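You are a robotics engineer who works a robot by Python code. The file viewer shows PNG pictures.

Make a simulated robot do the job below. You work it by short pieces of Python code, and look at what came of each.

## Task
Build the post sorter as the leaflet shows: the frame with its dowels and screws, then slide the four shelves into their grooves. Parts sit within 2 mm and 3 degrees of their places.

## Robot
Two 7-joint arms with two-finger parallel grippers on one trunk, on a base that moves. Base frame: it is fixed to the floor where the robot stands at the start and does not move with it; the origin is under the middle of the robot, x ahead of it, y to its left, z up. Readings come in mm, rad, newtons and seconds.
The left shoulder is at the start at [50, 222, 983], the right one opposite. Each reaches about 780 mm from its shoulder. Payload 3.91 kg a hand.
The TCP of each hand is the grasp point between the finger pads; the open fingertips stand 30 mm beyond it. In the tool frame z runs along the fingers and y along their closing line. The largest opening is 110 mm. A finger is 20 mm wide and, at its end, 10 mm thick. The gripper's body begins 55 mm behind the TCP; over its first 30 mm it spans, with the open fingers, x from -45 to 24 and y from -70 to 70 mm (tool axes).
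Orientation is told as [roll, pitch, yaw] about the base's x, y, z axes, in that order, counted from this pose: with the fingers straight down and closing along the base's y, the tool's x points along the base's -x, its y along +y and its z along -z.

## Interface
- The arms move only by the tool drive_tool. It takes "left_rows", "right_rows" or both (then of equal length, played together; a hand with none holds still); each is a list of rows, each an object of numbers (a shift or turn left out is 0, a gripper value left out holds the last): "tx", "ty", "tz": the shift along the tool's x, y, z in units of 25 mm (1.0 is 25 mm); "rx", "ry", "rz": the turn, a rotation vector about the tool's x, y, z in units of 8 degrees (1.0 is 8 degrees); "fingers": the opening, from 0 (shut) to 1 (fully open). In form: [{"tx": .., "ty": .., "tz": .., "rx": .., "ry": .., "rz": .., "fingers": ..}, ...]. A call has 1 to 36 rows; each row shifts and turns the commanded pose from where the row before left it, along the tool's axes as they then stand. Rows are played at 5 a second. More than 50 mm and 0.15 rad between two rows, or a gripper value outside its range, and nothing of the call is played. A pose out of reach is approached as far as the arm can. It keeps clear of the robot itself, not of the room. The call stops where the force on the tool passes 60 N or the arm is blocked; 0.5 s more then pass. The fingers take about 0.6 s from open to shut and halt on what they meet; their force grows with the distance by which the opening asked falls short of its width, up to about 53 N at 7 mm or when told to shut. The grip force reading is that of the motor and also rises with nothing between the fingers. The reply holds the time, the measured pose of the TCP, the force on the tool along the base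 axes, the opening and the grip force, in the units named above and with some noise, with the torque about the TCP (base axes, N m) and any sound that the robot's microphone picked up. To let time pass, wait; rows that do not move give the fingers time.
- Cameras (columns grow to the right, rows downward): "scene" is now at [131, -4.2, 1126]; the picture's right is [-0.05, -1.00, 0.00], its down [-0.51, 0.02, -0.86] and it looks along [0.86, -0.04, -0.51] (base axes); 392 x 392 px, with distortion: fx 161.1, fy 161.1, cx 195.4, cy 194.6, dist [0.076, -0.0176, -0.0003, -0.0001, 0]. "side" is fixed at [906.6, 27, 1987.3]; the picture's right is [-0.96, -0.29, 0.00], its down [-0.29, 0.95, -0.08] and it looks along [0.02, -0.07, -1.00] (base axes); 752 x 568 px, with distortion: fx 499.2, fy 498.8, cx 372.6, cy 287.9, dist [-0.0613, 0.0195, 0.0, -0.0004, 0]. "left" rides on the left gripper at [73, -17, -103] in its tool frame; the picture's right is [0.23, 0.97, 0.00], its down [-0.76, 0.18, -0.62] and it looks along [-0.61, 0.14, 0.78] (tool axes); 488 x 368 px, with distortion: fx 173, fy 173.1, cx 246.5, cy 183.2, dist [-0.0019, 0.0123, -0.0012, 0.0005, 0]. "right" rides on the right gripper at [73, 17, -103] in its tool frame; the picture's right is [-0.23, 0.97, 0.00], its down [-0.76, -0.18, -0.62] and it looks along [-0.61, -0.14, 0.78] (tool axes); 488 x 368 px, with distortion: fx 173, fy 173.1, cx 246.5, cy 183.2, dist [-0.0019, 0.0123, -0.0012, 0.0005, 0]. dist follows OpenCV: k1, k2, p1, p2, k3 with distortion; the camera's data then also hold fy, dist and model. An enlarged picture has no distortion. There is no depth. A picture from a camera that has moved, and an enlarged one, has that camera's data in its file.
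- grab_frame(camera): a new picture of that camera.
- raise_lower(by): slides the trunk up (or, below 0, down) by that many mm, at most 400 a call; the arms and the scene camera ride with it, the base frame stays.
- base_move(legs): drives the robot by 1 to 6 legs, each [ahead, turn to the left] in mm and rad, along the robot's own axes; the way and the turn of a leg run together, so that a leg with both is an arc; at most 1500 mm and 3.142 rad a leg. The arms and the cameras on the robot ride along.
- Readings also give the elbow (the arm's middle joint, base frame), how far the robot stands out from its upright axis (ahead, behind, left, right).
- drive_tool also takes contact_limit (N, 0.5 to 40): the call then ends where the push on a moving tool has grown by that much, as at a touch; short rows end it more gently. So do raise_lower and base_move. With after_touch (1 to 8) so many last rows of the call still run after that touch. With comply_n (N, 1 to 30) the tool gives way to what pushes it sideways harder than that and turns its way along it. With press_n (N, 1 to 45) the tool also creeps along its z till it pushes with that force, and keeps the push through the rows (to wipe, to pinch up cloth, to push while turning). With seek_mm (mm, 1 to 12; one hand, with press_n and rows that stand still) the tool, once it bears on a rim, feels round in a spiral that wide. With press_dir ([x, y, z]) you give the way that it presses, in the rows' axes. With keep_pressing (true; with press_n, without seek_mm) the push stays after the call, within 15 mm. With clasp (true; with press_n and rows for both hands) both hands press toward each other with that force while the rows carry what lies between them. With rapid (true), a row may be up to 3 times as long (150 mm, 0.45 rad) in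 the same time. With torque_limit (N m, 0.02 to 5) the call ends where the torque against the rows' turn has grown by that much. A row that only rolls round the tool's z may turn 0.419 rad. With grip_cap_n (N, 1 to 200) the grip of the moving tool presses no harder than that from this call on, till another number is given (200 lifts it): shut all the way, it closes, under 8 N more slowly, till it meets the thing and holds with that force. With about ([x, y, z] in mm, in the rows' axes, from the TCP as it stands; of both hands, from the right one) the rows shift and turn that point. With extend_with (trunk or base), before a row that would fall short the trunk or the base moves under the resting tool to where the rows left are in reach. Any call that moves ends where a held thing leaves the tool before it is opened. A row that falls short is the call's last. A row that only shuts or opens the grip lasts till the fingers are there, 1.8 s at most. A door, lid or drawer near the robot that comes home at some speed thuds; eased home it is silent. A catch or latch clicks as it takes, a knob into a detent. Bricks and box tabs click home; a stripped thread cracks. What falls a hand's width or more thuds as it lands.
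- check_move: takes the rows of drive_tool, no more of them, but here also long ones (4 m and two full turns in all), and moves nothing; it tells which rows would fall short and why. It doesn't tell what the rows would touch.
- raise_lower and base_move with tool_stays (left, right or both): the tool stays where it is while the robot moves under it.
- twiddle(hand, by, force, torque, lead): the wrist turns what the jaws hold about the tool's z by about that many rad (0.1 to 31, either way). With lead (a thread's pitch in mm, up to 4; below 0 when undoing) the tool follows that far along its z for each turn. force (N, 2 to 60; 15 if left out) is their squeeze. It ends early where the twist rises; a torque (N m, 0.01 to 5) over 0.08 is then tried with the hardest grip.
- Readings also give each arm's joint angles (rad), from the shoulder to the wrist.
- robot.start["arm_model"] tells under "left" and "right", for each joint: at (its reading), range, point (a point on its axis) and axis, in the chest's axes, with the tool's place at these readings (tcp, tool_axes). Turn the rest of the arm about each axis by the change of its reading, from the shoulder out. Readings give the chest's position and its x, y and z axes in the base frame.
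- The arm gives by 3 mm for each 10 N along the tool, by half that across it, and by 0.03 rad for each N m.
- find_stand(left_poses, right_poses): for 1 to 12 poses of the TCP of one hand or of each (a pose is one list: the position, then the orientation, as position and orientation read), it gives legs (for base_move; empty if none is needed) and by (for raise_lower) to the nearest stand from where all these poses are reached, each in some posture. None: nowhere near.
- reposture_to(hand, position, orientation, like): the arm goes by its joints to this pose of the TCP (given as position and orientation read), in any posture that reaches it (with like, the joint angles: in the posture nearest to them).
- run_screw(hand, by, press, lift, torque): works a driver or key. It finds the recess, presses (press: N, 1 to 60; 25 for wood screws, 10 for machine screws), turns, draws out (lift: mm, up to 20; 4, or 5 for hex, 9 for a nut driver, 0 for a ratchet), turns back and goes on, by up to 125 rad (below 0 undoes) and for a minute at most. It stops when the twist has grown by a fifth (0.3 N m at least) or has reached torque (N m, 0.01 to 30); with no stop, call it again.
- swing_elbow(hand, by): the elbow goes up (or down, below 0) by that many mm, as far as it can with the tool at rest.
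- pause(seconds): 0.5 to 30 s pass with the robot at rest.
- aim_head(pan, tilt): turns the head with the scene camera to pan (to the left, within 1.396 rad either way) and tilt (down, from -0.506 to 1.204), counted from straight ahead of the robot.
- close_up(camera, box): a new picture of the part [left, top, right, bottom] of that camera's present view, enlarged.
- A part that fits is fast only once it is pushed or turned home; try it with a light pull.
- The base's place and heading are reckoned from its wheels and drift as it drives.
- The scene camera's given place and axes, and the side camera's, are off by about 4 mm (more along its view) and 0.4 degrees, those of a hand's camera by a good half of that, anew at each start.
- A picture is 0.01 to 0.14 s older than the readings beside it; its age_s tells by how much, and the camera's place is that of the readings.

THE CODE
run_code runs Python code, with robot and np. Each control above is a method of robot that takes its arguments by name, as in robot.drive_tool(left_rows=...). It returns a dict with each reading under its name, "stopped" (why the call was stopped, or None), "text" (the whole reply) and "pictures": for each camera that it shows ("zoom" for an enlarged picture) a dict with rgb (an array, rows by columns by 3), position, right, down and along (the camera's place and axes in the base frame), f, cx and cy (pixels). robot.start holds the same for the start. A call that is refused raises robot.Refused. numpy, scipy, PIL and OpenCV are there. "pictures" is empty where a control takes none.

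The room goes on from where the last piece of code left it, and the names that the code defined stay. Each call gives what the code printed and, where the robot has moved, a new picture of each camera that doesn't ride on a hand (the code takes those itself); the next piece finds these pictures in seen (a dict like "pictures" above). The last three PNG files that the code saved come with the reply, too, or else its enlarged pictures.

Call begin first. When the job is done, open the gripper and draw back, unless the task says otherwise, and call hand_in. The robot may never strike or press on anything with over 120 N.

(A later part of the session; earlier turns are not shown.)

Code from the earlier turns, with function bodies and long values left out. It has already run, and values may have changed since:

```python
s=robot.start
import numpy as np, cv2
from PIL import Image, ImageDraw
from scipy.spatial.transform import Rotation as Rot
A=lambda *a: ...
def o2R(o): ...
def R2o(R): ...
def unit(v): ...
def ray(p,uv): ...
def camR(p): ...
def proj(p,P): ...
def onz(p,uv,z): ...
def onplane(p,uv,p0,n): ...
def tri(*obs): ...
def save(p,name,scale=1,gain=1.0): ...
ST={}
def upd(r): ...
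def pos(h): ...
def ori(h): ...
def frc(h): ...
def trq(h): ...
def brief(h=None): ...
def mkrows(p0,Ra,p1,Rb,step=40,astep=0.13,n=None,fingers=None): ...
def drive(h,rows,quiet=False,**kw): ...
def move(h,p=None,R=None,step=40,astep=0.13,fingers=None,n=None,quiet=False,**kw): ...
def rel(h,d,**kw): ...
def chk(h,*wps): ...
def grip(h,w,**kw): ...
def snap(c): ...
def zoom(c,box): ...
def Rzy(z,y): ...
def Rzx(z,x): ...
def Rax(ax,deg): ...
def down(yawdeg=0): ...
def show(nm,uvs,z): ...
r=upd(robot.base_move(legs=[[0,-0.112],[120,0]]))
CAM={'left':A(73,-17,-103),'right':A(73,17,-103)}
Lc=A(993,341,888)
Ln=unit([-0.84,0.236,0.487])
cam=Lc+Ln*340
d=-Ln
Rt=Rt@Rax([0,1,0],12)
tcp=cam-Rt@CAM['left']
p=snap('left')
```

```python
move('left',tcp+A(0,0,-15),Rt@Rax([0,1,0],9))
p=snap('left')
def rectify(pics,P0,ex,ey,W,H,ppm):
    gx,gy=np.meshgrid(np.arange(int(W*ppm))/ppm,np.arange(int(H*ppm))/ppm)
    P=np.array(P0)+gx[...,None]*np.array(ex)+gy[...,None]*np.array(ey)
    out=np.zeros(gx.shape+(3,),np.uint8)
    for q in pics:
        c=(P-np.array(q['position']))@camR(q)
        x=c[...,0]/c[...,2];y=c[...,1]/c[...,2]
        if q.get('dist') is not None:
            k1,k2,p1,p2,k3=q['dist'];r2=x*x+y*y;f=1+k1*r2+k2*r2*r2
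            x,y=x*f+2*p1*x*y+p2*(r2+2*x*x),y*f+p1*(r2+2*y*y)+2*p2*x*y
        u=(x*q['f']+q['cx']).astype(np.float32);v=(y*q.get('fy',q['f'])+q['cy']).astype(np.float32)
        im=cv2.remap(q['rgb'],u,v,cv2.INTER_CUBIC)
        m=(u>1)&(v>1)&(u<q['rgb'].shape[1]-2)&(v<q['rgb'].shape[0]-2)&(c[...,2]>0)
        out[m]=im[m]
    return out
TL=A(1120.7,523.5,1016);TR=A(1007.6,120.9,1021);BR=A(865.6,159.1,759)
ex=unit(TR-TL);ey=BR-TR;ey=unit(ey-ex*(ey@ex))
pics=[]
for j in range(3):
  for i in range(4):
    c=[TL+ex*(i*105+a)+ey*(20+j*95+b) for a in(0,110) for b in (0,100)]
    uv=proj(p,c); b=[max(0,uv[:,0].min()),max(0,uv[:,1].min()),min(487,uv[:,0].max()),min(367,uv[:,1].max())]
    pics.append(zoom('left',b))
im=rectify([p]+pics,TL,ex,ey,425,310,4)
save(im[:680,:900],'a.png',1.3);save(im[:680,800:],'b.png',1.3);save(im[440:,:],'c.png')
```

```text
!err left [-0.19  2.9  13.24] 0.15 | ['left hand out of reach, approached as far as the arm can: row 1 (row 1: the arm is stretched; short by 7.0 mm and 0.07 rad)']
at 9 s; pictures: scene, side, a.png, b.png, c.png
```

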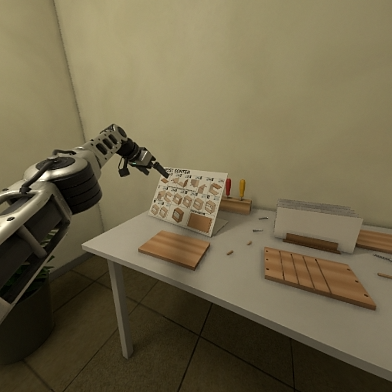

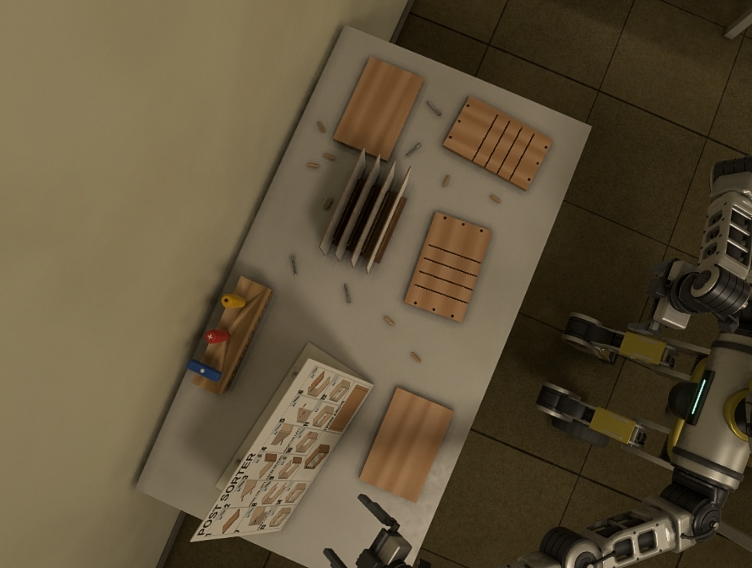

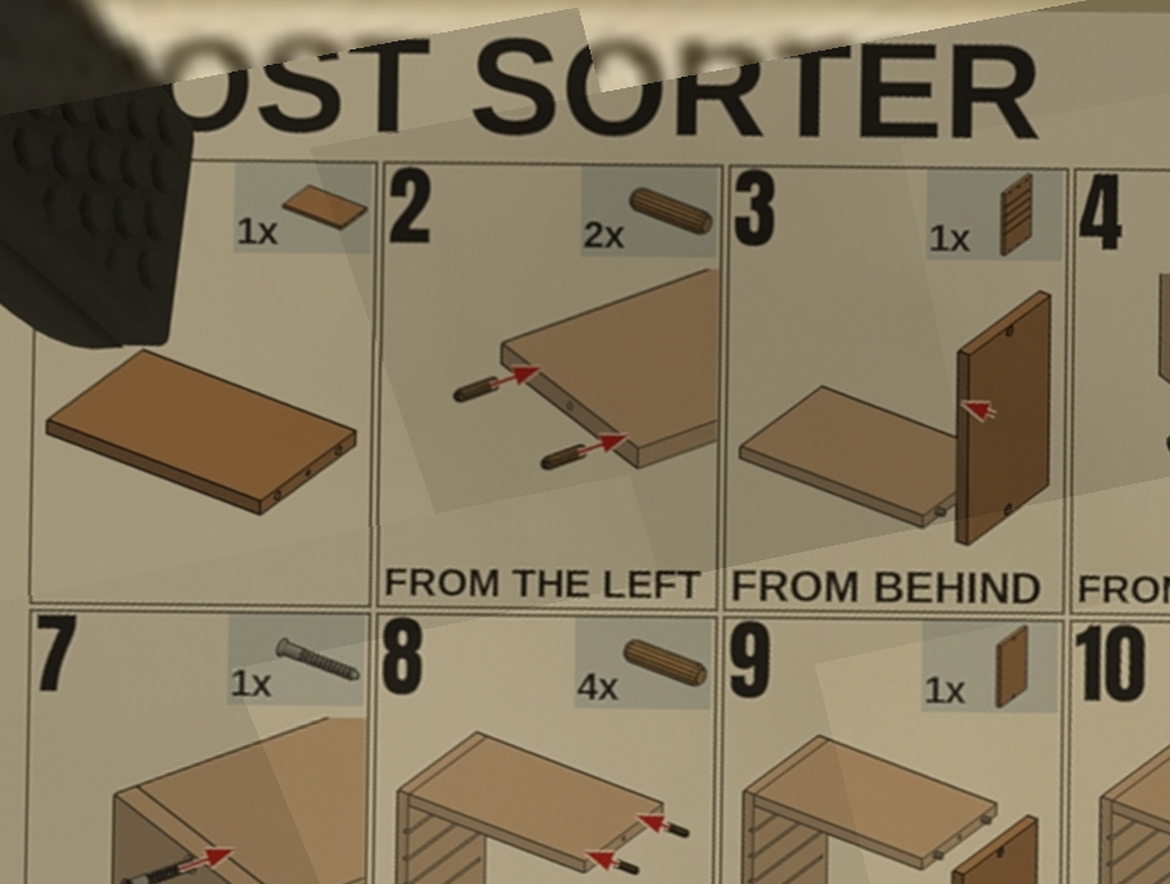

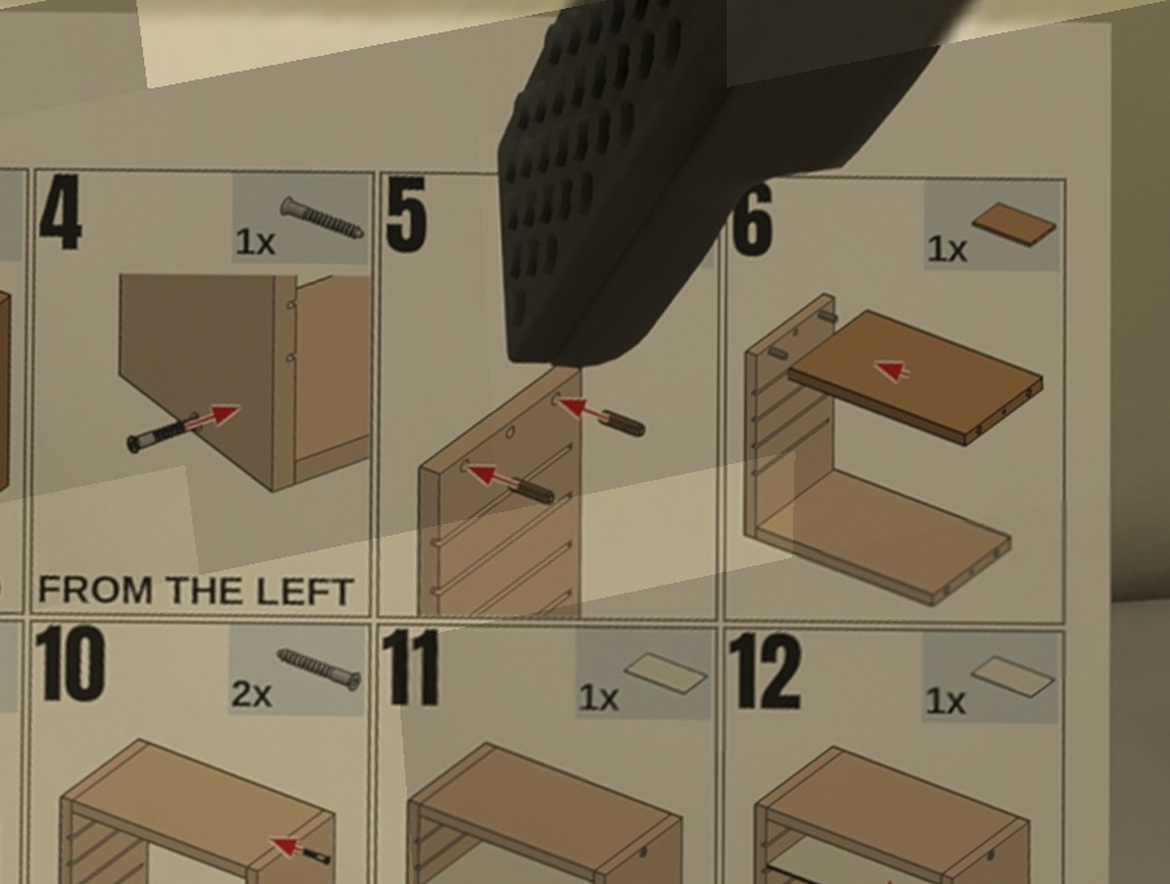

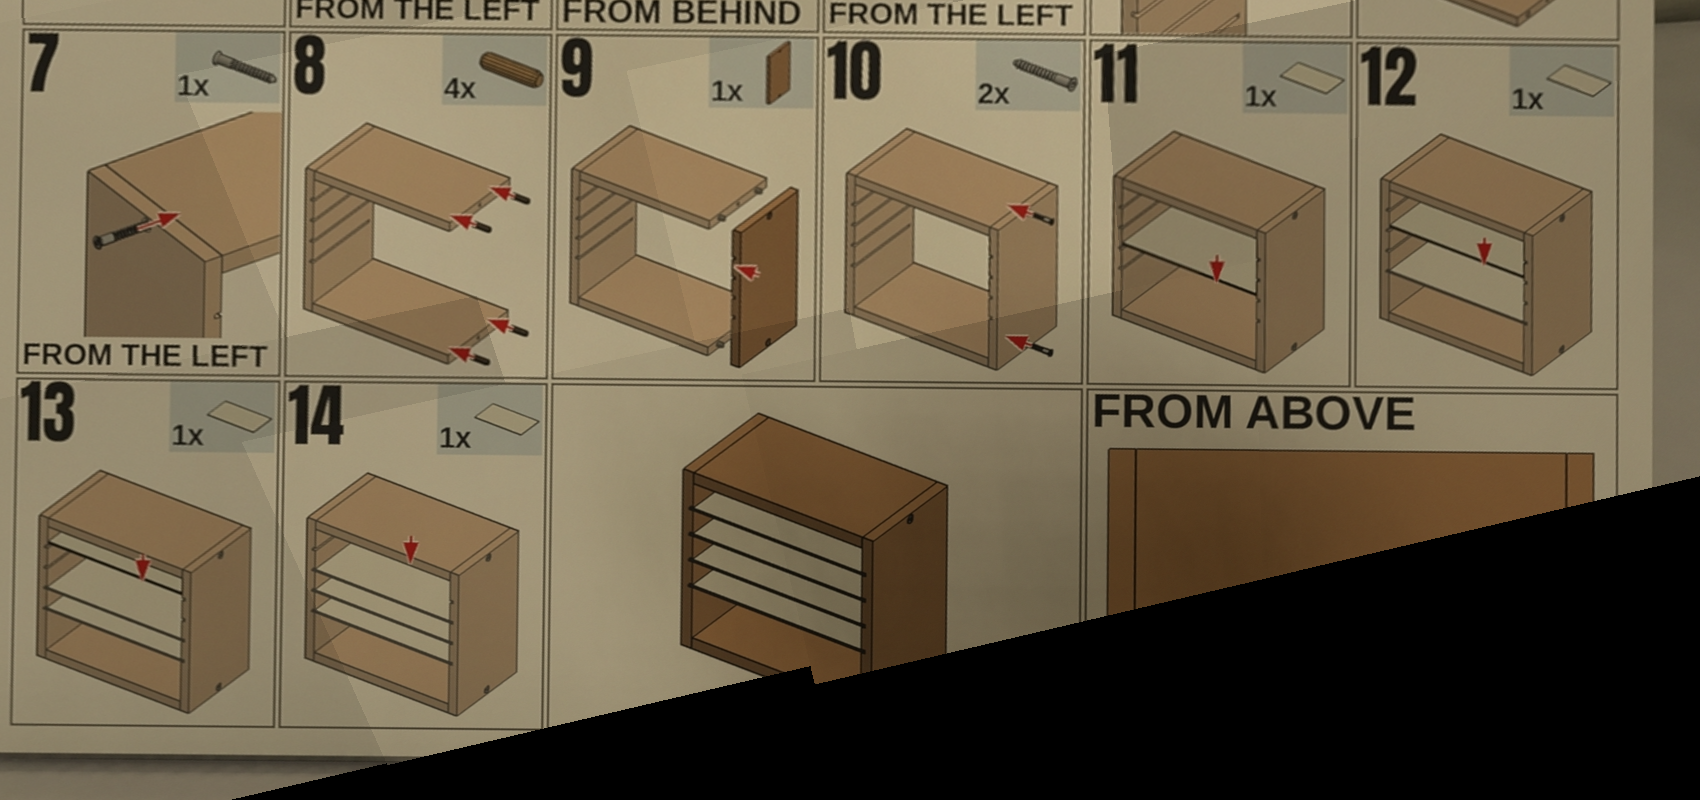

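```python
import time
move('left',[600,400,1030],down(-6.4)); brief('left')
Rb=Rzx([-0.35,-0.55,-0.75],[-1,0,0])
chk('left',([400,450,800],Rb))
r=upd(robot.aim_head(pan=0.0,tilt=1.2))
p=snap('scene'); save(p,'a.png',2,1.3)
z=zoom('side',[520,230,752,520]); save(z,'b.png',1.3,1.6)
```

```text
  !err left [-4.3 -3.2  3.3] 0.005 | []
left p [ 595.7  396.8 1033.3] o [-0.001, -0.001, -0.116] F [-0.6 -0.4 -0.7] T [ 0.04  0.01 -0.04] w 110.0 g 0.0 t 11.0 stop: None
left hand would fall short: row 2, 3 (row 2: joint 3, 6 at its end (1 is at the shoulder); short by 31.0 mm and 0.07 rad; another posture of the arm reaches the last pose; with extend_with the robot looks for a place from which the rows are in reach)
at 13 s; pictures: scene, side, a.png, b.png
```

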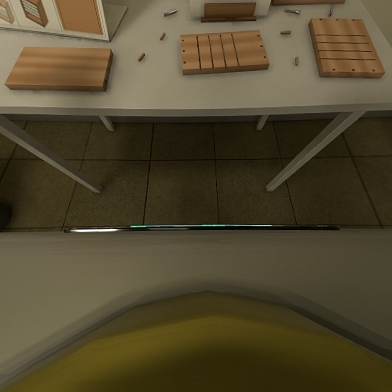

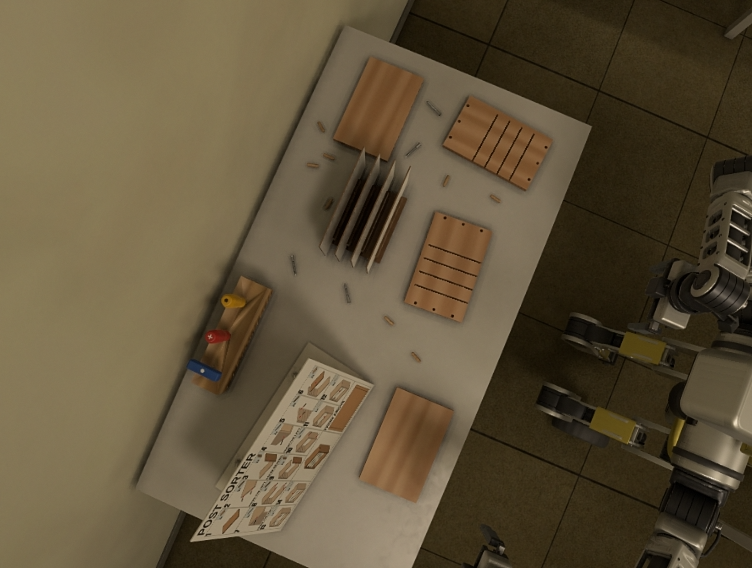

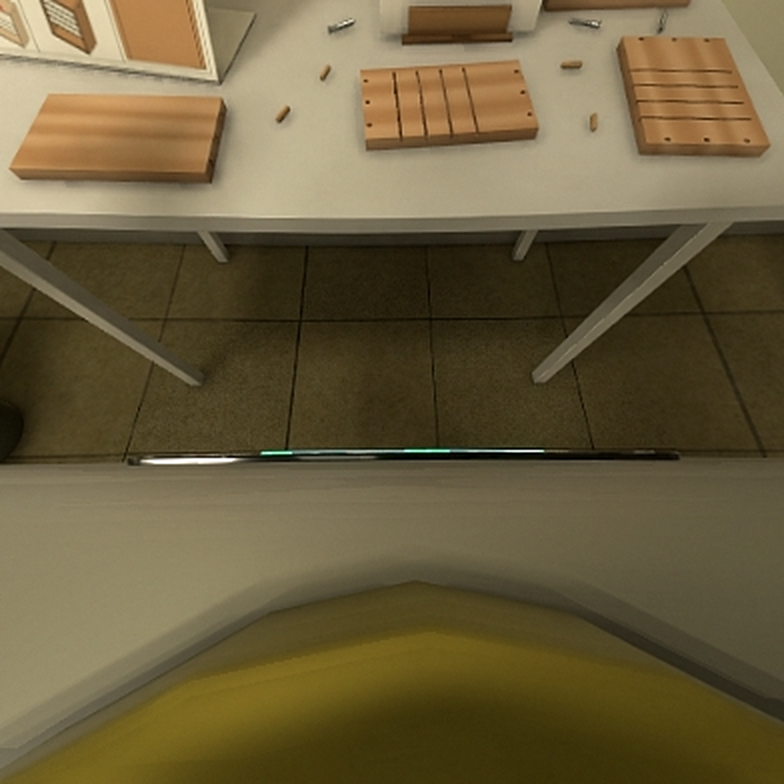

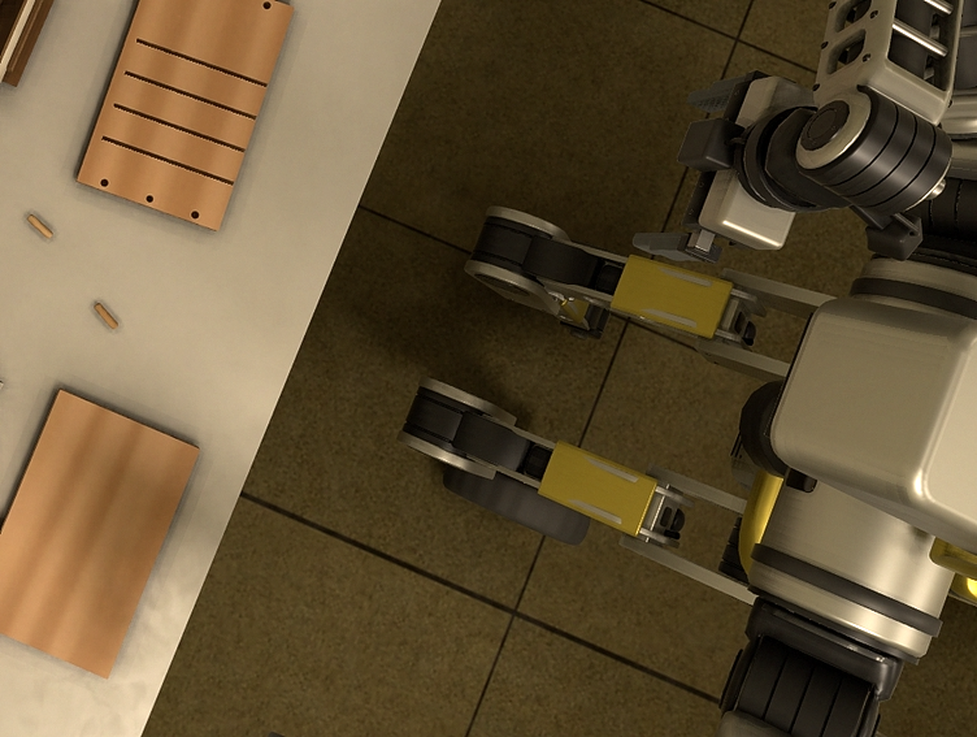

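```python
upd(robot.aim_head(pan=0.0,tilt=0.6))
Rb=Rzx([-0.15,-0.75,-0.65],[0,0,-1])
print(Rb)
chk('left',([450,400,950],down(-6.4)),([400,330,850],Rb))
Rb2=Rzx([-0.15,-0.75,-0.65],[-1,0,0])
chk('left',([450,400,950],down(-6.4)),([400,330,850],Rb2))
```

```text
[[ 0.13  0.98 -0.15]
 [ 0.64 -0.2  -0.75]
 [-0.76  0.   -0.65]]
left hand would fall short: row 2, 3, 4 (row 2: joint 1, 6 at its end (1 is at the shoulder); short by 48.0 mm and 0.0 rad; another posture of the arm reaches the last pose; with extend_with the robot looks for a place from which the rows are in reach)
left hand would fall short: row 2, 3, 4 (row 2: joint 1, 6 at its end (1 is at the shoulder); short by 48.0 mm and 0.0 rad; another posture of the arm reaches the last pose; with extend_with the robot looks for a place from which the rows are in reach)
at 14 s; pictures: scene, side
```

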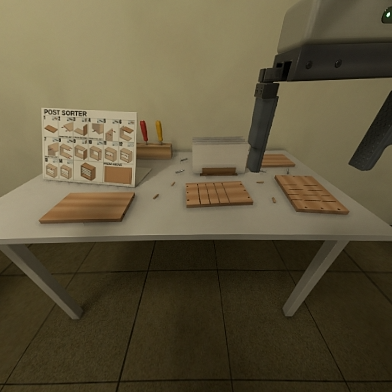

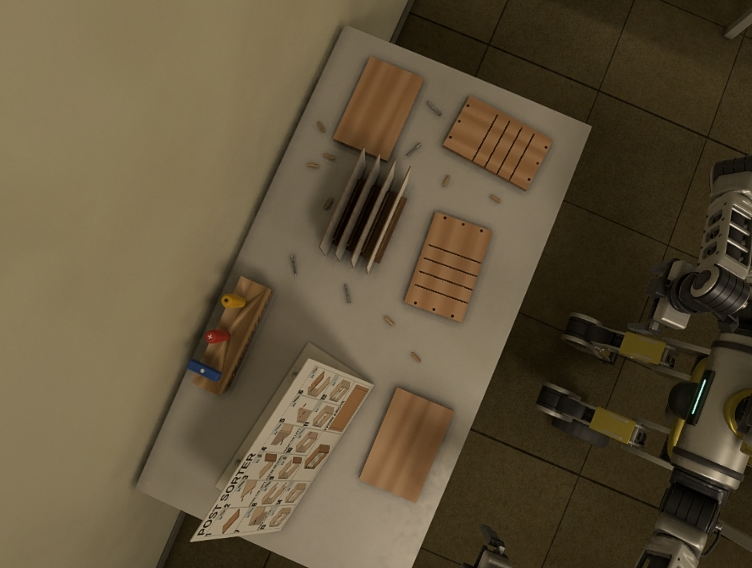

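```python
helpers3=r'''
from scipy.optimize import least_squares
AM=robot.start['arm_model']
def chest():
    return np.array(ST['chest position'],float),np.array(ST['chest axes'],float).T
def fk(h,q,ch=None):
    m=AM[h]; R=np.eye(3); t=np.zeros(3); pts=[]
    for i in range(7):
        a=unit(m['axis'][i]);p=np.array(m['point'][i])
        pts.append(R@p+t)
        Q=Rot.from_rotvec(a*(q[i]-m['at'][i])).as_matrix()
        t=R@(p-Q@p)+t; R=R@Q
    P=R@np.array(m['tcp'])+t; T=R@np.array(m['tool_axes']).T
    c,C=ch if ch is not None else chest()
    return C@P+c,C@T,np.array(pts)@C.T+c
def qnow(h): return np.array(ST[h+'_joint angles'])
def ik(h,p,R,q0,ch=None,w=0.02,marg=0.05):
    rg=np.array(AM[h]['range']); lo=rg[:,0]+marg;hi=rg[:,1]-marg; mid=(lo+hi)/2;half=(hi-lo)/2
    def f(q):
        P,T,_=fk(h,q,ch)
        return np.r_[(P-p)/10,Rot.from_matrix(T.T@R).as_rotvec()*30,w*5*((q-mid)/half)**3,w*(q-q0)]
    s=least_squares(f,np.clip(q0,lo+1e-3,hi-1e-3),bounds=(lo,hi),max_nfev=60)
    P,T,pts=fk(h,s.x,ch)
    return s.x,np.linalg.norm(P-p),np.linalg.norm(Rot.from_matrix(T.T@R).as_rotvec()),pts
def iks(h,p,R,n=14,ch=None,show=True):
    rg=np.array(AM[h]['range']); rs=np.random.RandomState(0); out=[]
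    for i in range(n):
        q0=qnow(h) if i==0 else rg[:,0]+(rg[:,1]-rg[:,0])*(0.1+0.8*rs.rand(7))
        q,e,ea,pts=ik(h,np.array(p,float),R,q0,ch)
        if e<2 and ea<0.02 and not any(np.abs(q-o[0]).max()<0.4 for o in out):
            out.append((q,np.minimum(q-rg[:,0],rg[:,1]-q).min(),pts[3]))
    out.sort(key=lambda o:-o[1])
    if show:
        for o in out: print('q',o[0],'margin %.2f'%o[1],'elbow',o[2].round())
        if not out: print('no ik')
    return out
def repose(h,p,R,like=None):
    kw={} if like is None else {'like':[float(x) for x in like]}
    return upd(robot.reposture_to(hand=h,position=[float(x) for x in p],orientation=[float(x) for x in R2o(R)],**kw))
'''
open('helpers3.py','w').write(helpers3); exec(helpers3)
for h in('left','right'):
    P,T,pts=fk(h,qnow(h)); print(P,pos(h),Rot.from_matrix(T.T@ori(h)).as_rotvec(),qnow(h))
t0=time.time()
iks('left',[400,330,850],Rb); print(time.time()-t0)
iks('left',[400,330,850],Rb2)
print('down'); iks('left',[600,200,850],down(-6))
print('down r'); iks('right',[600,-300,850],down(-6))
for h in ('left','right'):
    print(fk(h,np.zeros(7),(np.zeros(3),np.eye(3))))
```

```text
[ 594.31  396.9  1032.44] [ 596.   397.1 1033. ] [ 0. -0. -0.] [ 2.51  1.01 -2.19  1.19  1.92 -1.94  0.08]
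[ 417.76 -176.64 1058.88] [ 419.7 -176.2 1058.9] [-0. -0. -0.] [ 2.09  0.62 -1.24  1.84 -0.94  2.01 -1.7 ]
q [ 0.82  1.99 -1.11  1.96 -0.52  1.42  1.28] margin 0.55 elbow [ 154.  487. 1061.]
q [ 1.54  1.92 -1.59  1.96  2.43 -1.58 -1.63] margin 0.43 elbow [141. 496. 985.]
q [ 2.34  0.24  2.1   1.96  0.74  1.61 -0.13] margin 0.40 elbow [ 413.  265. 1174.]
q [ 2.07  0.11  1.94  1.96 -2.23 -1.84  2.8 ] margin 0.17 elbow [ 458.  223. 1117.]
q [ 2.67  0.46  2.26  1.96 -2.68 -1.39 -2.95] margin 0.05 elbow [ 337.  333. 1209.]
2.1981875896453857
q [ 1.48  1.92 -1.54  1.96  2.44 -1.56  0.05] margin 0.42 elbow [141. 496. 991.]
q [2.35 0.25 2.11 1.96 0.74 1.61 1.57] margin 0.40 elbow [ 411.  267. 1175.]
q [ 2.24  0.19  2.05  1.96 -2.33 -1.69 -1.66] margin 0.32 elbow [ 431.  248. 1156.]
q [ 0.12  2.26 -0.81  1.96 -0.11  1.27  2.53] margin 0.31 elbow [ 212.  440. 1161.]
q [-0.64  1.08  0.95  1.96  2.21 -1.89  0.35] margin 0.12 elbow [157. 477. 874.]
q [-0.58  1.06  0.93  1.96 -0.95  1.91 -2.77] margin 0.10 elbow [160. 474. 867.]
q [ 2.    1.95 -1.89  1.96 -0.81  1.7  -2.95] margin 0.05 elbow [142. 492. 939.]
down
q [ 1.86  0.94 -1.77  1.72  1.74 -1.58  0.77] margin 0.43 elbow [ 401.  409. 1034.]
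q [ 1.8   0.95 -1.69  1.72 -1.43  1.62 -2.36] margin 0.39 elbow [ 402.  410. 1024.]
q [-0.85  2.36  0.76  1.72 -1.11  1.27 -2.47] margin 0.21 elbow [ 389.  382. 1117.]
down r
q [ 1.82  0.72 -1.76  1.45 -1.39  1.57 -2.44] margin 0.44 elbow [ 351. -446. 1037.]
q [ 1.72  0.73 -1.62  1.45  1.68 -1.64  0.72] margin 0.37 elbow [ 353. -448. 1018.]
q [-1.05  2.52  0.93  1.45 -1.11  1.34 -2.52] margin 0.05 elbow [ 346. -425. 1098.]
(array([  49.93,  222.12, -775.57]), array([[-1., -0., -0.],
       [-0.,  1., -0.],
       [ 0., -0., -1.]]), array([[  50.  ,  157.8 ,    0.  ],
       [  50.  ,  222.2 ,    0.  ],
       [  49.95,  222.21,  -89.34],
       [  69.96,  222.26, -297.58],
       [  49.9 ,  222.18, -389.69],
       [  49.96,  222.1 , -585.57],
       [  49.94,  222.1 , -640.57]]))
(array([  49.83, -222.24, -775.71]), array([[-1., -0., -0.],
       [-0.,  1.,  0.],
       [ 0.,  0., -1.]]), array([[  50.  , -157.8 ,    0.  ],
       [  50.  , -222.2 ,    0.  ],
       [  49.96, -222.21,  -89.29],
       [  69.91, -222.22, -297.65],
       [  49.91, -222.21, -389.89],
       [  49.88, -222.2 , -585.71],
       [  49.88, -222.21, -640.71]]))
at 14 s; pictures: none, as the robot has not moved
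```

```python
r=repose('left',[400,330,850],Rb2,[1.48,1.92,-1.54,1.96,2.44,-1.56,0.05]); brief('left'); print(qnow('left'))
p=snap('left'); save(p,'a.png',2,1.3); pA=p
```

```text
left p [400.6 330.5 851.4] o [-0.864, 0.096, -0.118] F [ 0.1 -0.5 -0.5] T [ 0.02 -0.01 -0.01] w 110.0 g 0.1 t 16.7 stop: None
[ 1.43  1.92 -1.51  1.96  2.46 -1.55  0.03]
at 17 s; pictures: scene, side, a.png
```

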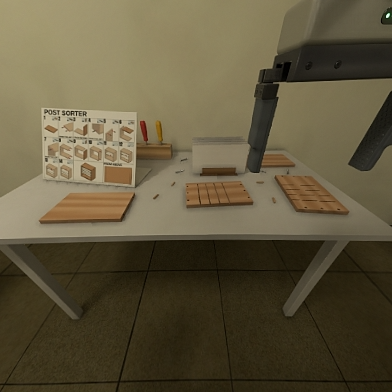

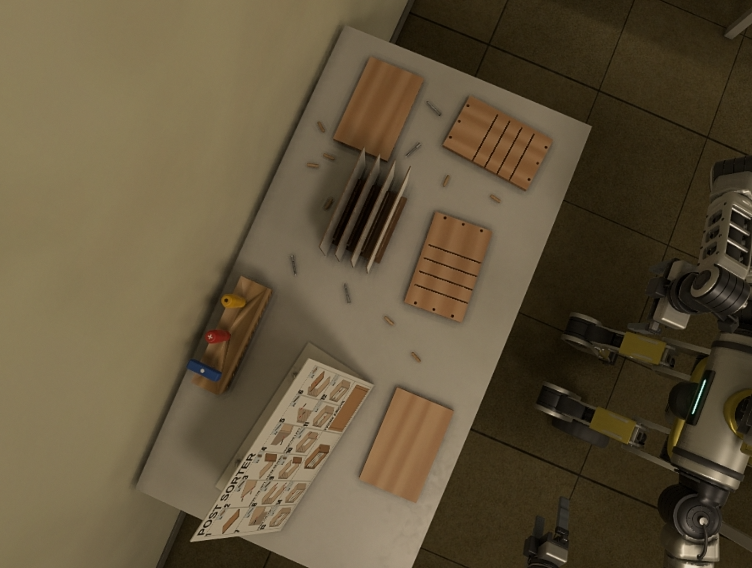

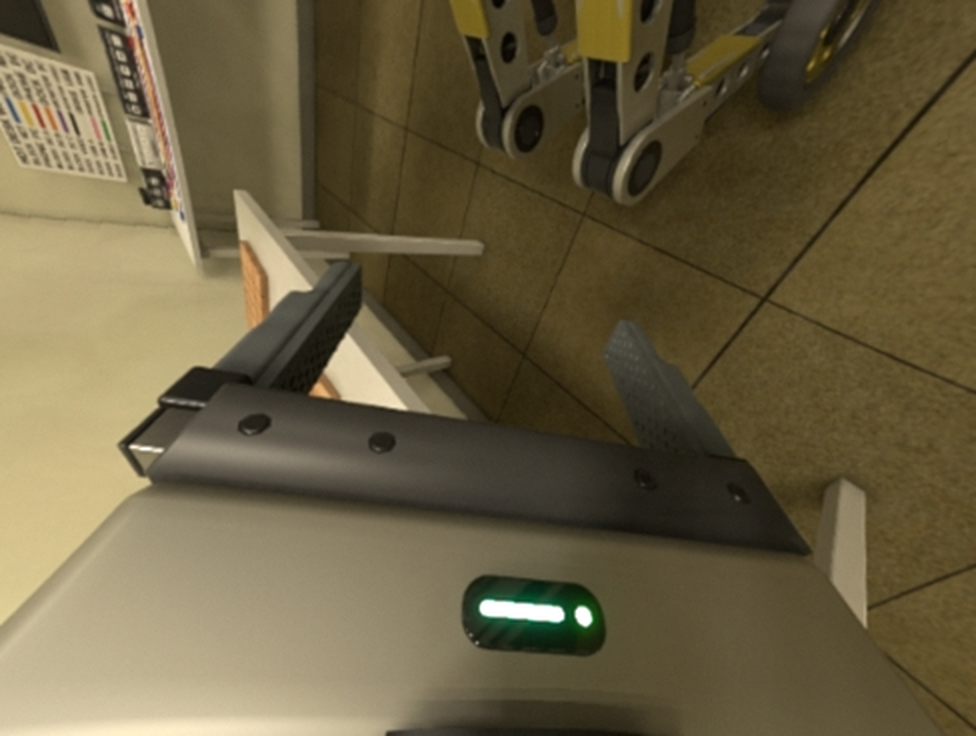

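```python
Rb3=Rzx([-0.55,-0.8,-0.25],[-1,0,0])
iks('left',[330,330,800],Rb3,n=1)
move('left',[330,330,800],Rb3); brief('left')
p=snap('left'); pB=p
c,C=chest()
def overlay(p,lines,scale=2,gain=1.2,pts=None):
    im=Image.fromarray(np.clip(p['rgb']*gain,0,255).astype(np.uint8)).resize((int(p['rgb'].shape[1]*scale),int(p['rgb'].shape[0]*scale)),Image.LANCZOS); d=ImageDraw.Draw(im)
    for L,col,lab in lines:
        L=np.array(L,float); q=(L-np.array(p['position']))@camR(p)
        L=L[q[:,2]>10]
        if len(L)<2: continue
        uv=(proj(p,L)+0.5)*scale-0.5; d.line([tuple(x) for x in uv],fill=col,width=1)
        if lab: d.text(tuple(uv[len(uv)//2]),lab,fill=col)
    for P,col in (pts or []):
        u,v=(proj(p,P)+0.5)*scale-0.5; d.ellipse([u-2,v-2,u+2,v+2],outline=col)
    return im
lines=[]
for zz in (500,600,700,750,800,900): lines.append(([A(c[0],c[1],0)+C@A(x,100,zz) for x in np.linspace(-150,350,20)],'red',str(zz)))
for x in (0,100,200,300): lines.append(([A(c[0],c[1],0)+C@A(x,100,zz) for zz in np.linspace(300,1000,20)],'cyan',str(x)))
overlay(p,lines).transpose(Image.ROTATE_270).save('a.png')
```

```text
q [ 0.78  1.77 -1.4   1.81  2.68 -1.77 -0.56] margin 0.18 elbow [ 200.  498. 1015.]
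left p [330.2 328.2 800.8] o [-1.318, 0.163, -0.555] F [-0.3  0.2 -0.1] T [ 0.01 -0.02  0.  ] w 110.0 g 0.3 t 18.2 stop: None
at 18 s; pictures: scene, side, a.png
```

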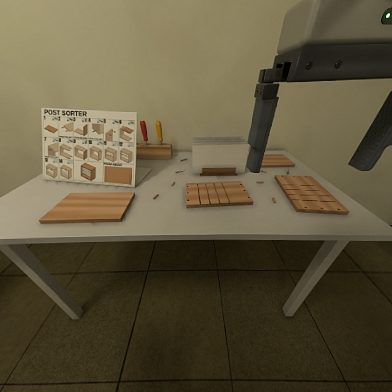

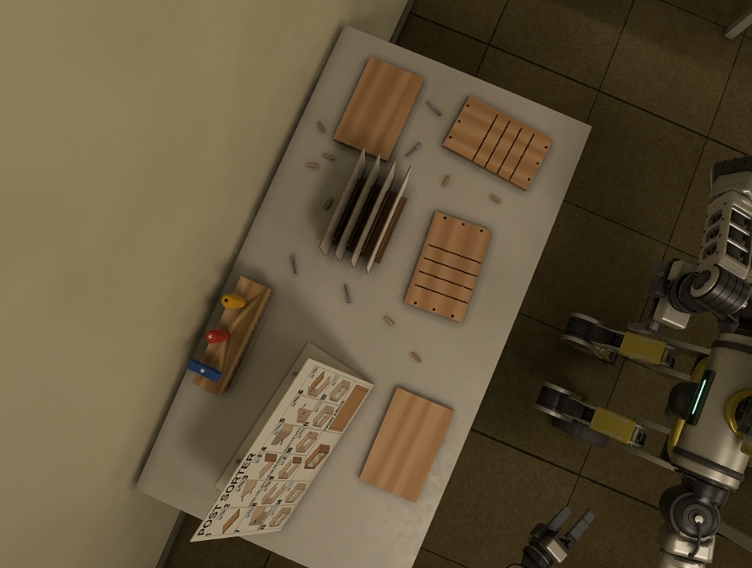

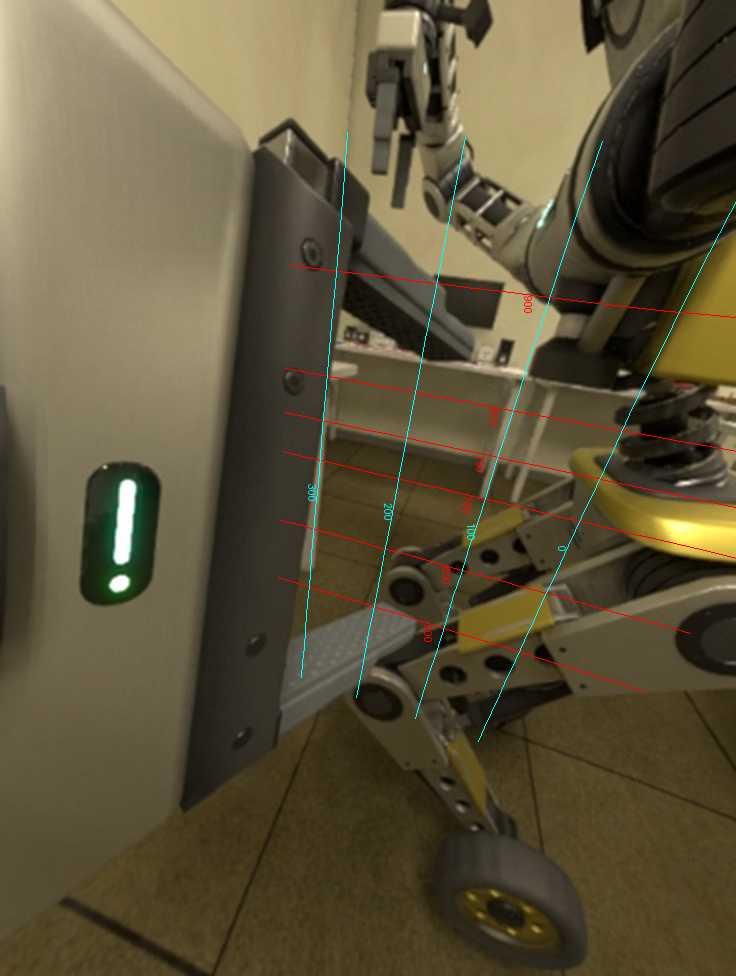

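```python
TH=np.radians(-6.4); eu=A(np.cos(TH),np.sin(TH),0); ev=A(-np.sin(TH),np.cos(TH),0); ez=A(0,0,1)
O=A(511.9,-630,0); O=O+ev*((A(118.5,-13.2,0)-O)@ev)
def T(u,v,z): return O+eu*u+ev*v+ez*z
def UV(P): P=np.array(P,float)-O; return np.stack([P@eu,P@ev,P@ez],-1)
def D(u,v,z): return eu*u+ev*v+ez*z
def dn(yaw=0): return down(np.degrees(TH)+yaw)
print(O)
move('left',[420,330,900],Rb2)
repose('left',T(-50,250,950),dn(),[1.86,0.94,-1.77,1.72,1.74,-1.58,0.77])
repose('right',T(-50,-250,950),dn(),[1.72,0.73,-1.62,1.45,1.68,-1.64,0.72])
r=upd(robot.base_move(legs=[[200,0]])); brief(); print(qnow('left'),qnow('right'),r['robot x, y, heading'])
move('right',T(230,-90,900),dn()); brief('right')
p=snap('right'); save(p['rgb'][::-1,::-1],'a.png',2)
sd=s['pictures']['side']
for nm,uvs,z in [('panelL',[(398,386),(453,411),(416,501),(360,475)],765),('sideA',[(436,211),(491,230),(461,322),(404,301)],765),('sideB',[(471,97),(552,139),(525,190),(444,146)],765),('panelR',[(371,57),(423,78),(387,160),(334,137)],765),('dowels',[(416,356),(389,320),(495,198),(446,181),(321,127),(329,156),(312,165),(328,204)],754),('screws',[(347,293),(293,264),(414,149),(433,108)],754),('tools',[(231,301),(211,336),(202,371)],950),('shelves',[(365,147),(319,249),(411,165),(368,272)],900)]:
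    print(nm,UV(onz(sd,uvs,z))[:,:2].round().tolist())
print(UV([TL,TR,BR]))
```

```text
[575.34 -64.44   0.  ]
  !err left [ 0.   1.  -2.8] 0.005 | []
left p [749.1 166.6 948.8] o [0.0, 0.002, -0.116] F [-0.4 -0.7  0.5] T [-0.01  0.    0.03] w 110.0 g 0.0 t 30.5 stop: None
right p [ 692.7 -330.2  951.1] o [-0.004, 0.002, -0.113] F [0.2 0.3 0.7] T [-0.01  0.01 -0.01] w 110.0 g 0.0 t 30.5 stop: None
[ 1.99  0.96 -1.58  1.81  1.89 -1.83  0.89] [ 1.92  0.95 -1.49  1.8   1.86 -1.88  0.91] [313.1, -35.6, -0.115]
right p [ 794.4 -178.7  897.7] o [0.002, -0.001, -0.114] F [ 0.4  0.1 -0.4] T [0.03 0.   0.03] w 110.0 g 0.1 t 32.1 stop: None
panelL [[206.0, 236.0], [60.0, 239.0], [58.0, 472.0], [207.0, 468.0]]
sideA [[287.0, -199.0], [142.0, -209.0], [124.0, 32.0], [273.0, 40.0]]
sideB [[317.0, -510.0], [85.0, -490.0], [101.0, -338.0], [332.0, -362.0]]
panelR [[595.0, -508.0], [450.0, -508.0], [450.0, -271.0], [597.0, -274.0]]
dowels [[193.0, 152.0], [288.0, 97.0], [162.0, -292.0], [293.0, -283.0], [640.0, -289.0], [591.0, -226.0], [621.0, -188.0], [543.0, -111.0]]
screws [[410.0, 76.0], [563.0, 62.0], [399.0, -328.0], [396.0, -449.0]]
tools [[612.0, 195.0], [621.0, 278.0], [608.0, 352.0]]
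shelves [[493.0, -235.0], [494.0, 17.0], [382.0, -238.0], [375.0, 22.0]]
[[ 476.43  645.07 1016.  ]
 [ 408.91  232.37 1021.  ]
 [ 263.54  254.5   759.  ]]
at 32 s; pictures: scene, side, a.png
```

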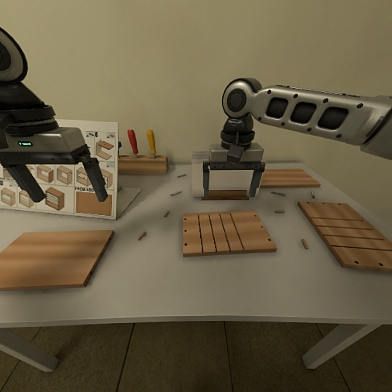

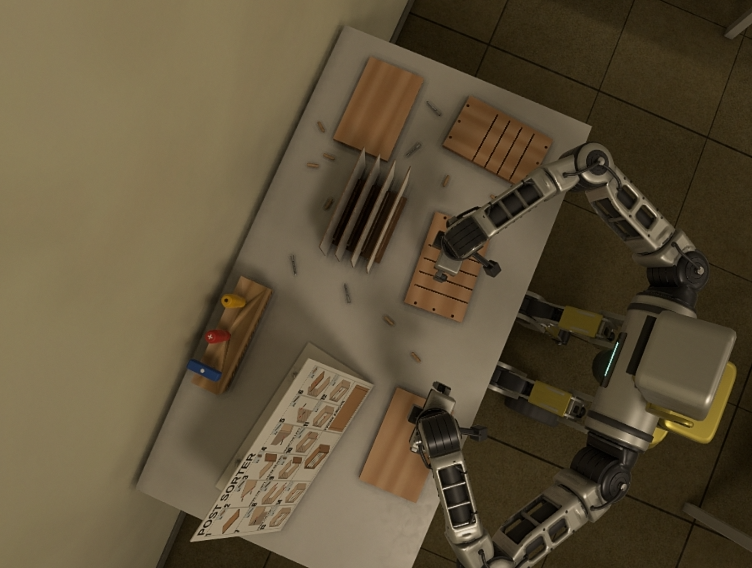

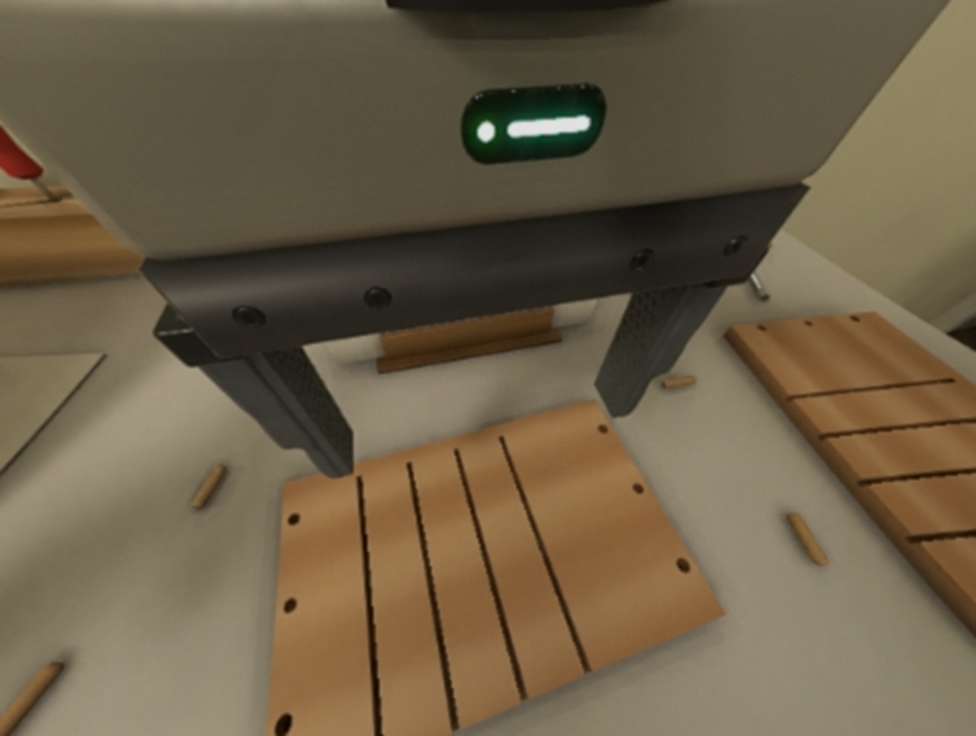

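```python
def unflip(uv,scale=2): uv=np.array(uv,float); return A(487,367)-((uv+0.5)/scale-0.5)
H0=onz(p,unflip([(293,519),(290,605),(284,723),(603,429),(638,489),(683,565)]),766); print(UV(H0))
def zat(c,p,P,w=82):
    uv=proj(p,P); Hh,Ww=p['rgb'].shape[:2]; h=w*Hh/Ww
    l=np.clip(uv[0]-w/2,0,Ww-w); t=np.clip(uv[1]-h/2,0,Hh-h)
    return zoom(c,[l,t,l+w,t+h])
zs=[zat('right',p,P) for P in H0]
print({k:v for k,v in zs[0].items() if k!='rgb'})
ims=[rectify([z],P+D(15,15,0),-ev,-eu,30,30,8) for z,P in zip(zs,H0)]
save(np.hstack(ims),'a.png')
rs=[robot.pause(seconds=0.5) for i in range(6)]
print(np.array([r['right_position']+r['right_orientation'] for r in rs]).std(0).round(4).tolist())
print(rs[0]['text'])
```

```text
[[ 245.02   30.52  766.  ]
 [ 198.03   27.17  766.  ]
 [ 151.48   24.02  766.  ]
 [ 258.72 -190.63  766.  ]
 [ 211.62 -193.53  766.  ]
 [ 165.1  -196.67  766.  ]]
{'position': array([ 722.4, -154. ,  999.2]), 'right': array([0.34, 0.94, 0.  ]), 'down': array([ 0.74, -0.26,  0.62]), 'along': array([ 0.59, -0.21, -0.78]), 'f': 1037.2, 'cx': -319.2, 'cy': 634.1, 'age_s': 0.025}
[0.0, 0.0577, 0.0373, 0.0004, 0.0, 0.0]
t: 32.6
left_position: [751.2, 166.4, 949.8]
left_orientation: [0.0, 0.002, -0.116]
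left_ft_force: [-0.1, -0.1, -0.4]
left_mean force: [0.13, 0.22, 0.18]
left_torque: [0.0, -0.03, 0.0]
left_grip_width: 110.0
left_grip_force: 0.0
left_joint angles: [1.991, 0.958, -1.585, 1.81, 1.892, -1.831, 0.892]
left_elbow: [583.1, 387.3, 1058.6]
right_position: [794.4, -178.8, 897.8]
right_orientation: [0.003, -0.003, -0.112]
right_ft_force: [0.7, 0.6, -0.7]
right_mean force: [-0.31, 0.34, 0.48]
right_torque: [0.0, -0.02, 0.0]
right_grip_width: 110.0
right_grip_force: 0.1
right_joint angles: [1.784, 0.4, -1.541, 1.398, 1.745, -1.71, 1.014]
right_elbow: [601.5, -388.5, 1045.5]
trunk travel left (down, up): [-224.0, 258.0]
robot x, y, heading: [313.1, -33.3, -0.112]
stands out: [540.0, 293.0, 517.0, 382.0]
chest position: [314.6, -36.5, 983.6]
chest axes: [[0.9936, -0.1132, 0.0], [0.1132, 0.9936, 0.0], [0.0, 0.0, 1.0]]
head pan, tilt: [-0.002, 0.6]
at 35 s; pictures: scene, side, a.png
```

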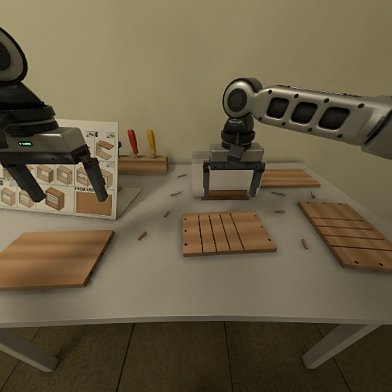

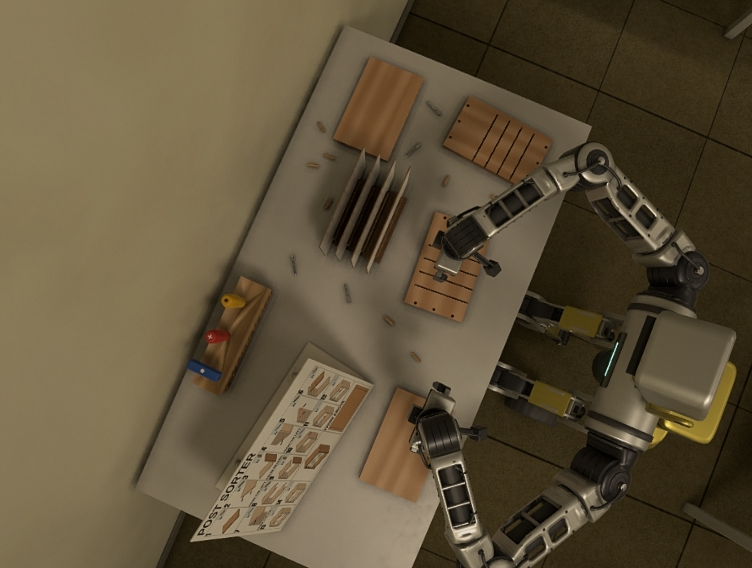

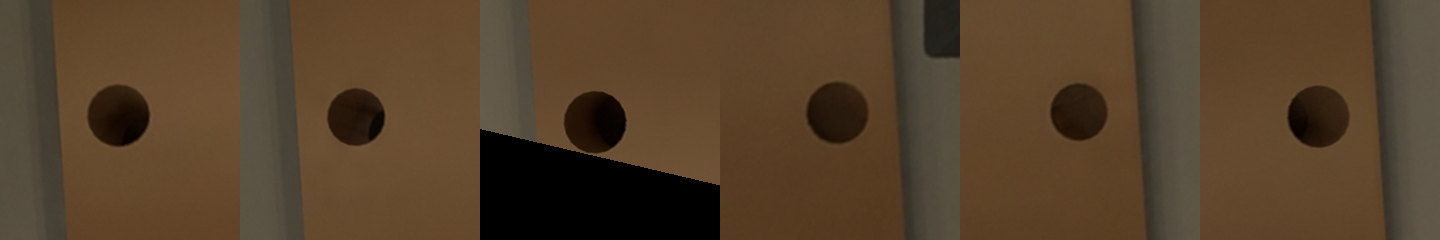

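```python
from scipy import ndimage, optimize
def findhole(z,P,n=(0,0,1),rr=(3.2,4.8),S=9,ppm=8,sign=1):
    n=unit(n); a=unit(np.cross(n,ev if abs(n@ev)<0.9 else eu)); b=np.cross(n,a)
    W=2*(S+6); im=rectify([z],P-a*W/2-b*W/2,a,b,W,W,ppm)
    valid=ndimage.binary_erosion(im.sum(2)>0,iterations=3) | ndimage.binary_fill_holes(im.sum(2)>0)&ndimage.binary_erosion(ndimage.binary_fill_holes(im.sum(2)>0),iterations=3)
    g=np.log(im[...,0].astype(float)+25); g=ndimage.gaussian_filter(g,1.0)
    gy,gx=np.gradient(g); gx=gx*valid;gy=gy*valid; m=np.hypot(gx,gy); k=1/np.maximum(m,0.025); gx=gx*k;gy=gy*k
    th=np.linspace(0,2*np.pi,90,endpoint=False);cs,sn=np.cos(th),np.sin(th)
    best=(-1,)
    for r in np.arange(rr[0],rr[1]+.01,0.15):
        R=int(r*ppm+3); yy,xx=np.mgrid[-R:R+1,-R:R+1]; d=np.hypot(xx,yy)+1e-6; w=np.exp(-(d-r*ppm)**2/1.0); w/=w.sum()
        sc=sign*(cv2.filter2D(gx,-1,w*xx/d)+cv2.filter2D(gy,-1,w*yy/d)); e=6*ppm
        sc=sc[e:-e,e:-e]; j,i=np.unravel_index(sc.argmax(),sc.shape)
        if sc[j,i]>best[0]: best=(sc[j,i],i+e,j+e,r*ppm)
    sco,x,y,r=best
    for it in range(2):
        rs=np.linspace(-3,3,25); E=[]
        for c_,s_ in zip(cs,sn):
            pr=ndimage.map_coordinates(g,[y+(r+rs)*s_,x+(r+rs)*c_],order=1); dd=np.maximum(sign*np.gradient(pr),0)**3
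            if dd.sum()>1e-8: q=r+(dd@rs)/dd.sum(); E.append((x+q*c_,y+q*s_))
        if len(E)<10: return P,0,0,im
        E=np.array(E); s=least_squares(lambda v:np.hypot(E[:,0]-v[0],E[:,1]-v[1])-v[2],[x,y,r],loss='soft_l1',f_scale=0.4); x,y,r=s.x
    im=im.copy(); cv2.circle(im,(int(round(x*16)),int(round(y*16))),int(r*16),(0,255,0),1,cv2.LINE_AA,4)
    return P+a*(x/ppm-W/2)+b*(y/ppm-W/2),r/ppm,sco,im
H=np.array([findhole(z,P)[0] for z,P in zip(zs,H0)]); print(UV(H),[findhole(z,P)[1:3] for z,P in zip(zs,H0)])
def visible(h,p,P):
    uv=proj(p,P); q=ori(h).T@(P-pos(h))
    if not(8<uv[0]<479 and 8<uv[1]<359): return False
    d=q-CAM[h]
    if d[2]<=0: return False
    x=CAM[h][0]+d[0]*(-55-CAM[h][2])/d[2]
    return x>32
OBS={'left':[],'right':[]}
def calshot(h,P,R):
    move(h,P,R,quiet=True); upd(robot.pause(seconds=0.5)); p=snap(h); n=0
    for i,X in enumerate(H):
        if visible(h,p,X):
            z=zat(h,p,X); Y,r,sco,im=findhole(z,X)
            if sco>0.7 and abs(r-3.8)<0.4: OBS[h].append((i,z,proj(z,Y),pos(h),ori(h),r)); n+=1
    return n
poses=[(240,-90,900,0,0,0),(260,-90,880,40,0,0),(240,-90,900,-45,0,0),(200,-150,860,-80,0,0),(230,-20,850,-20,0,0),(250,-170,840,0,0,0),(200,-30,880,85,0,0),(170,-90,900,0,25,0),(200,-200,900,0,10,25),(180,-100,850,0,30,-15),(200,-170,830,50,10,0)]
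for u,v,z,yaw,pt,rl in poses:
    R=Rax(eu,rl)@Rax(ev,-pt)@dn(yaw)
    print(calshot('right',T(u,v,z),R),UV(pos('right')),qnow('right'))
```

```text
[[ 245.65   30.77  766.  ]
 [ 198.45   27.72  766.  ]
 [ 151.27   24.7   766.  ]
 [ 259.7  -190.27  766.  ]
 [ 212.67 -193.35  766.  ]
 [ 165.6  -196.45  766.  ]] [(np.float64(3.8150580997332635), np.float64(0.9978571618008801)), (np.float64(3.5431964488699546), np.float64(0.9964508278952346)), (np.float64(3.8386745958496773), np.float64(0.9825769499178245)), (np.float64(3.8055310268540588), np.float64(0.9966894684417471)), (np.float64(3.528833207309906), np.float64(0.9980216531549312)), (np.float64(3.8222901394348274), np.float64(0.9977645611652887))]
5 [239.79 -90.89 899.9 ] [ 1.78  0.38 -1.54  1.35  1.74 -1.72  0.98]
4 [261.41 -89.88 881.4 ] [ 1.74  0.33 -1.54  1.23  1.7  -1.71  0.21]
4 [240.54 -90.41 899.8 ] [ 1.83  0.37 -1.61  1.33  1.79 -1.69  1.75]
3 [ 200.29 -148.76  859.1 ] [ 1.79  0.63 -1.65  1.66  1.76 -1.61  2.42]
5 [228.56 -18.6  851.7 ] [ 1.72  0.21 -1.6   1.3   1.71 -1.61  1.45]
3 [ 248.5  -171.22  836.8 ] [ 1.67  0.59 -1.59  1.44  1.65 -1.61  0.84]
3 [201.39 -29.39 882.7 ] [ 1.74  0.28 -1.51  1.44  1.72 -1.7  -0.31]
6 [170.22 -90.55 899.6 ] [ 1.82  0.59 -1.53  2.03  1.41 -1.58  1.43]
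5 [ 201.01 -200.9   901.1 ] [ 1.64  1.02 -1.38  1.81  1.84 -1.36  0.83]
5 [ 180.65 -100.14  848.4 ] [ 1.77  0.48 -1.69  2.04  1.18 -1.69  1.47]
3 [ 199.85 -169.94  830.7 ] [ 1.73  0.76 -1.66  1.84  1.53 -1.49  0.21]
at 62 s; pictures: scene, side, 152_zoom.png, 153_zoom.png, 154_zoom.png
```

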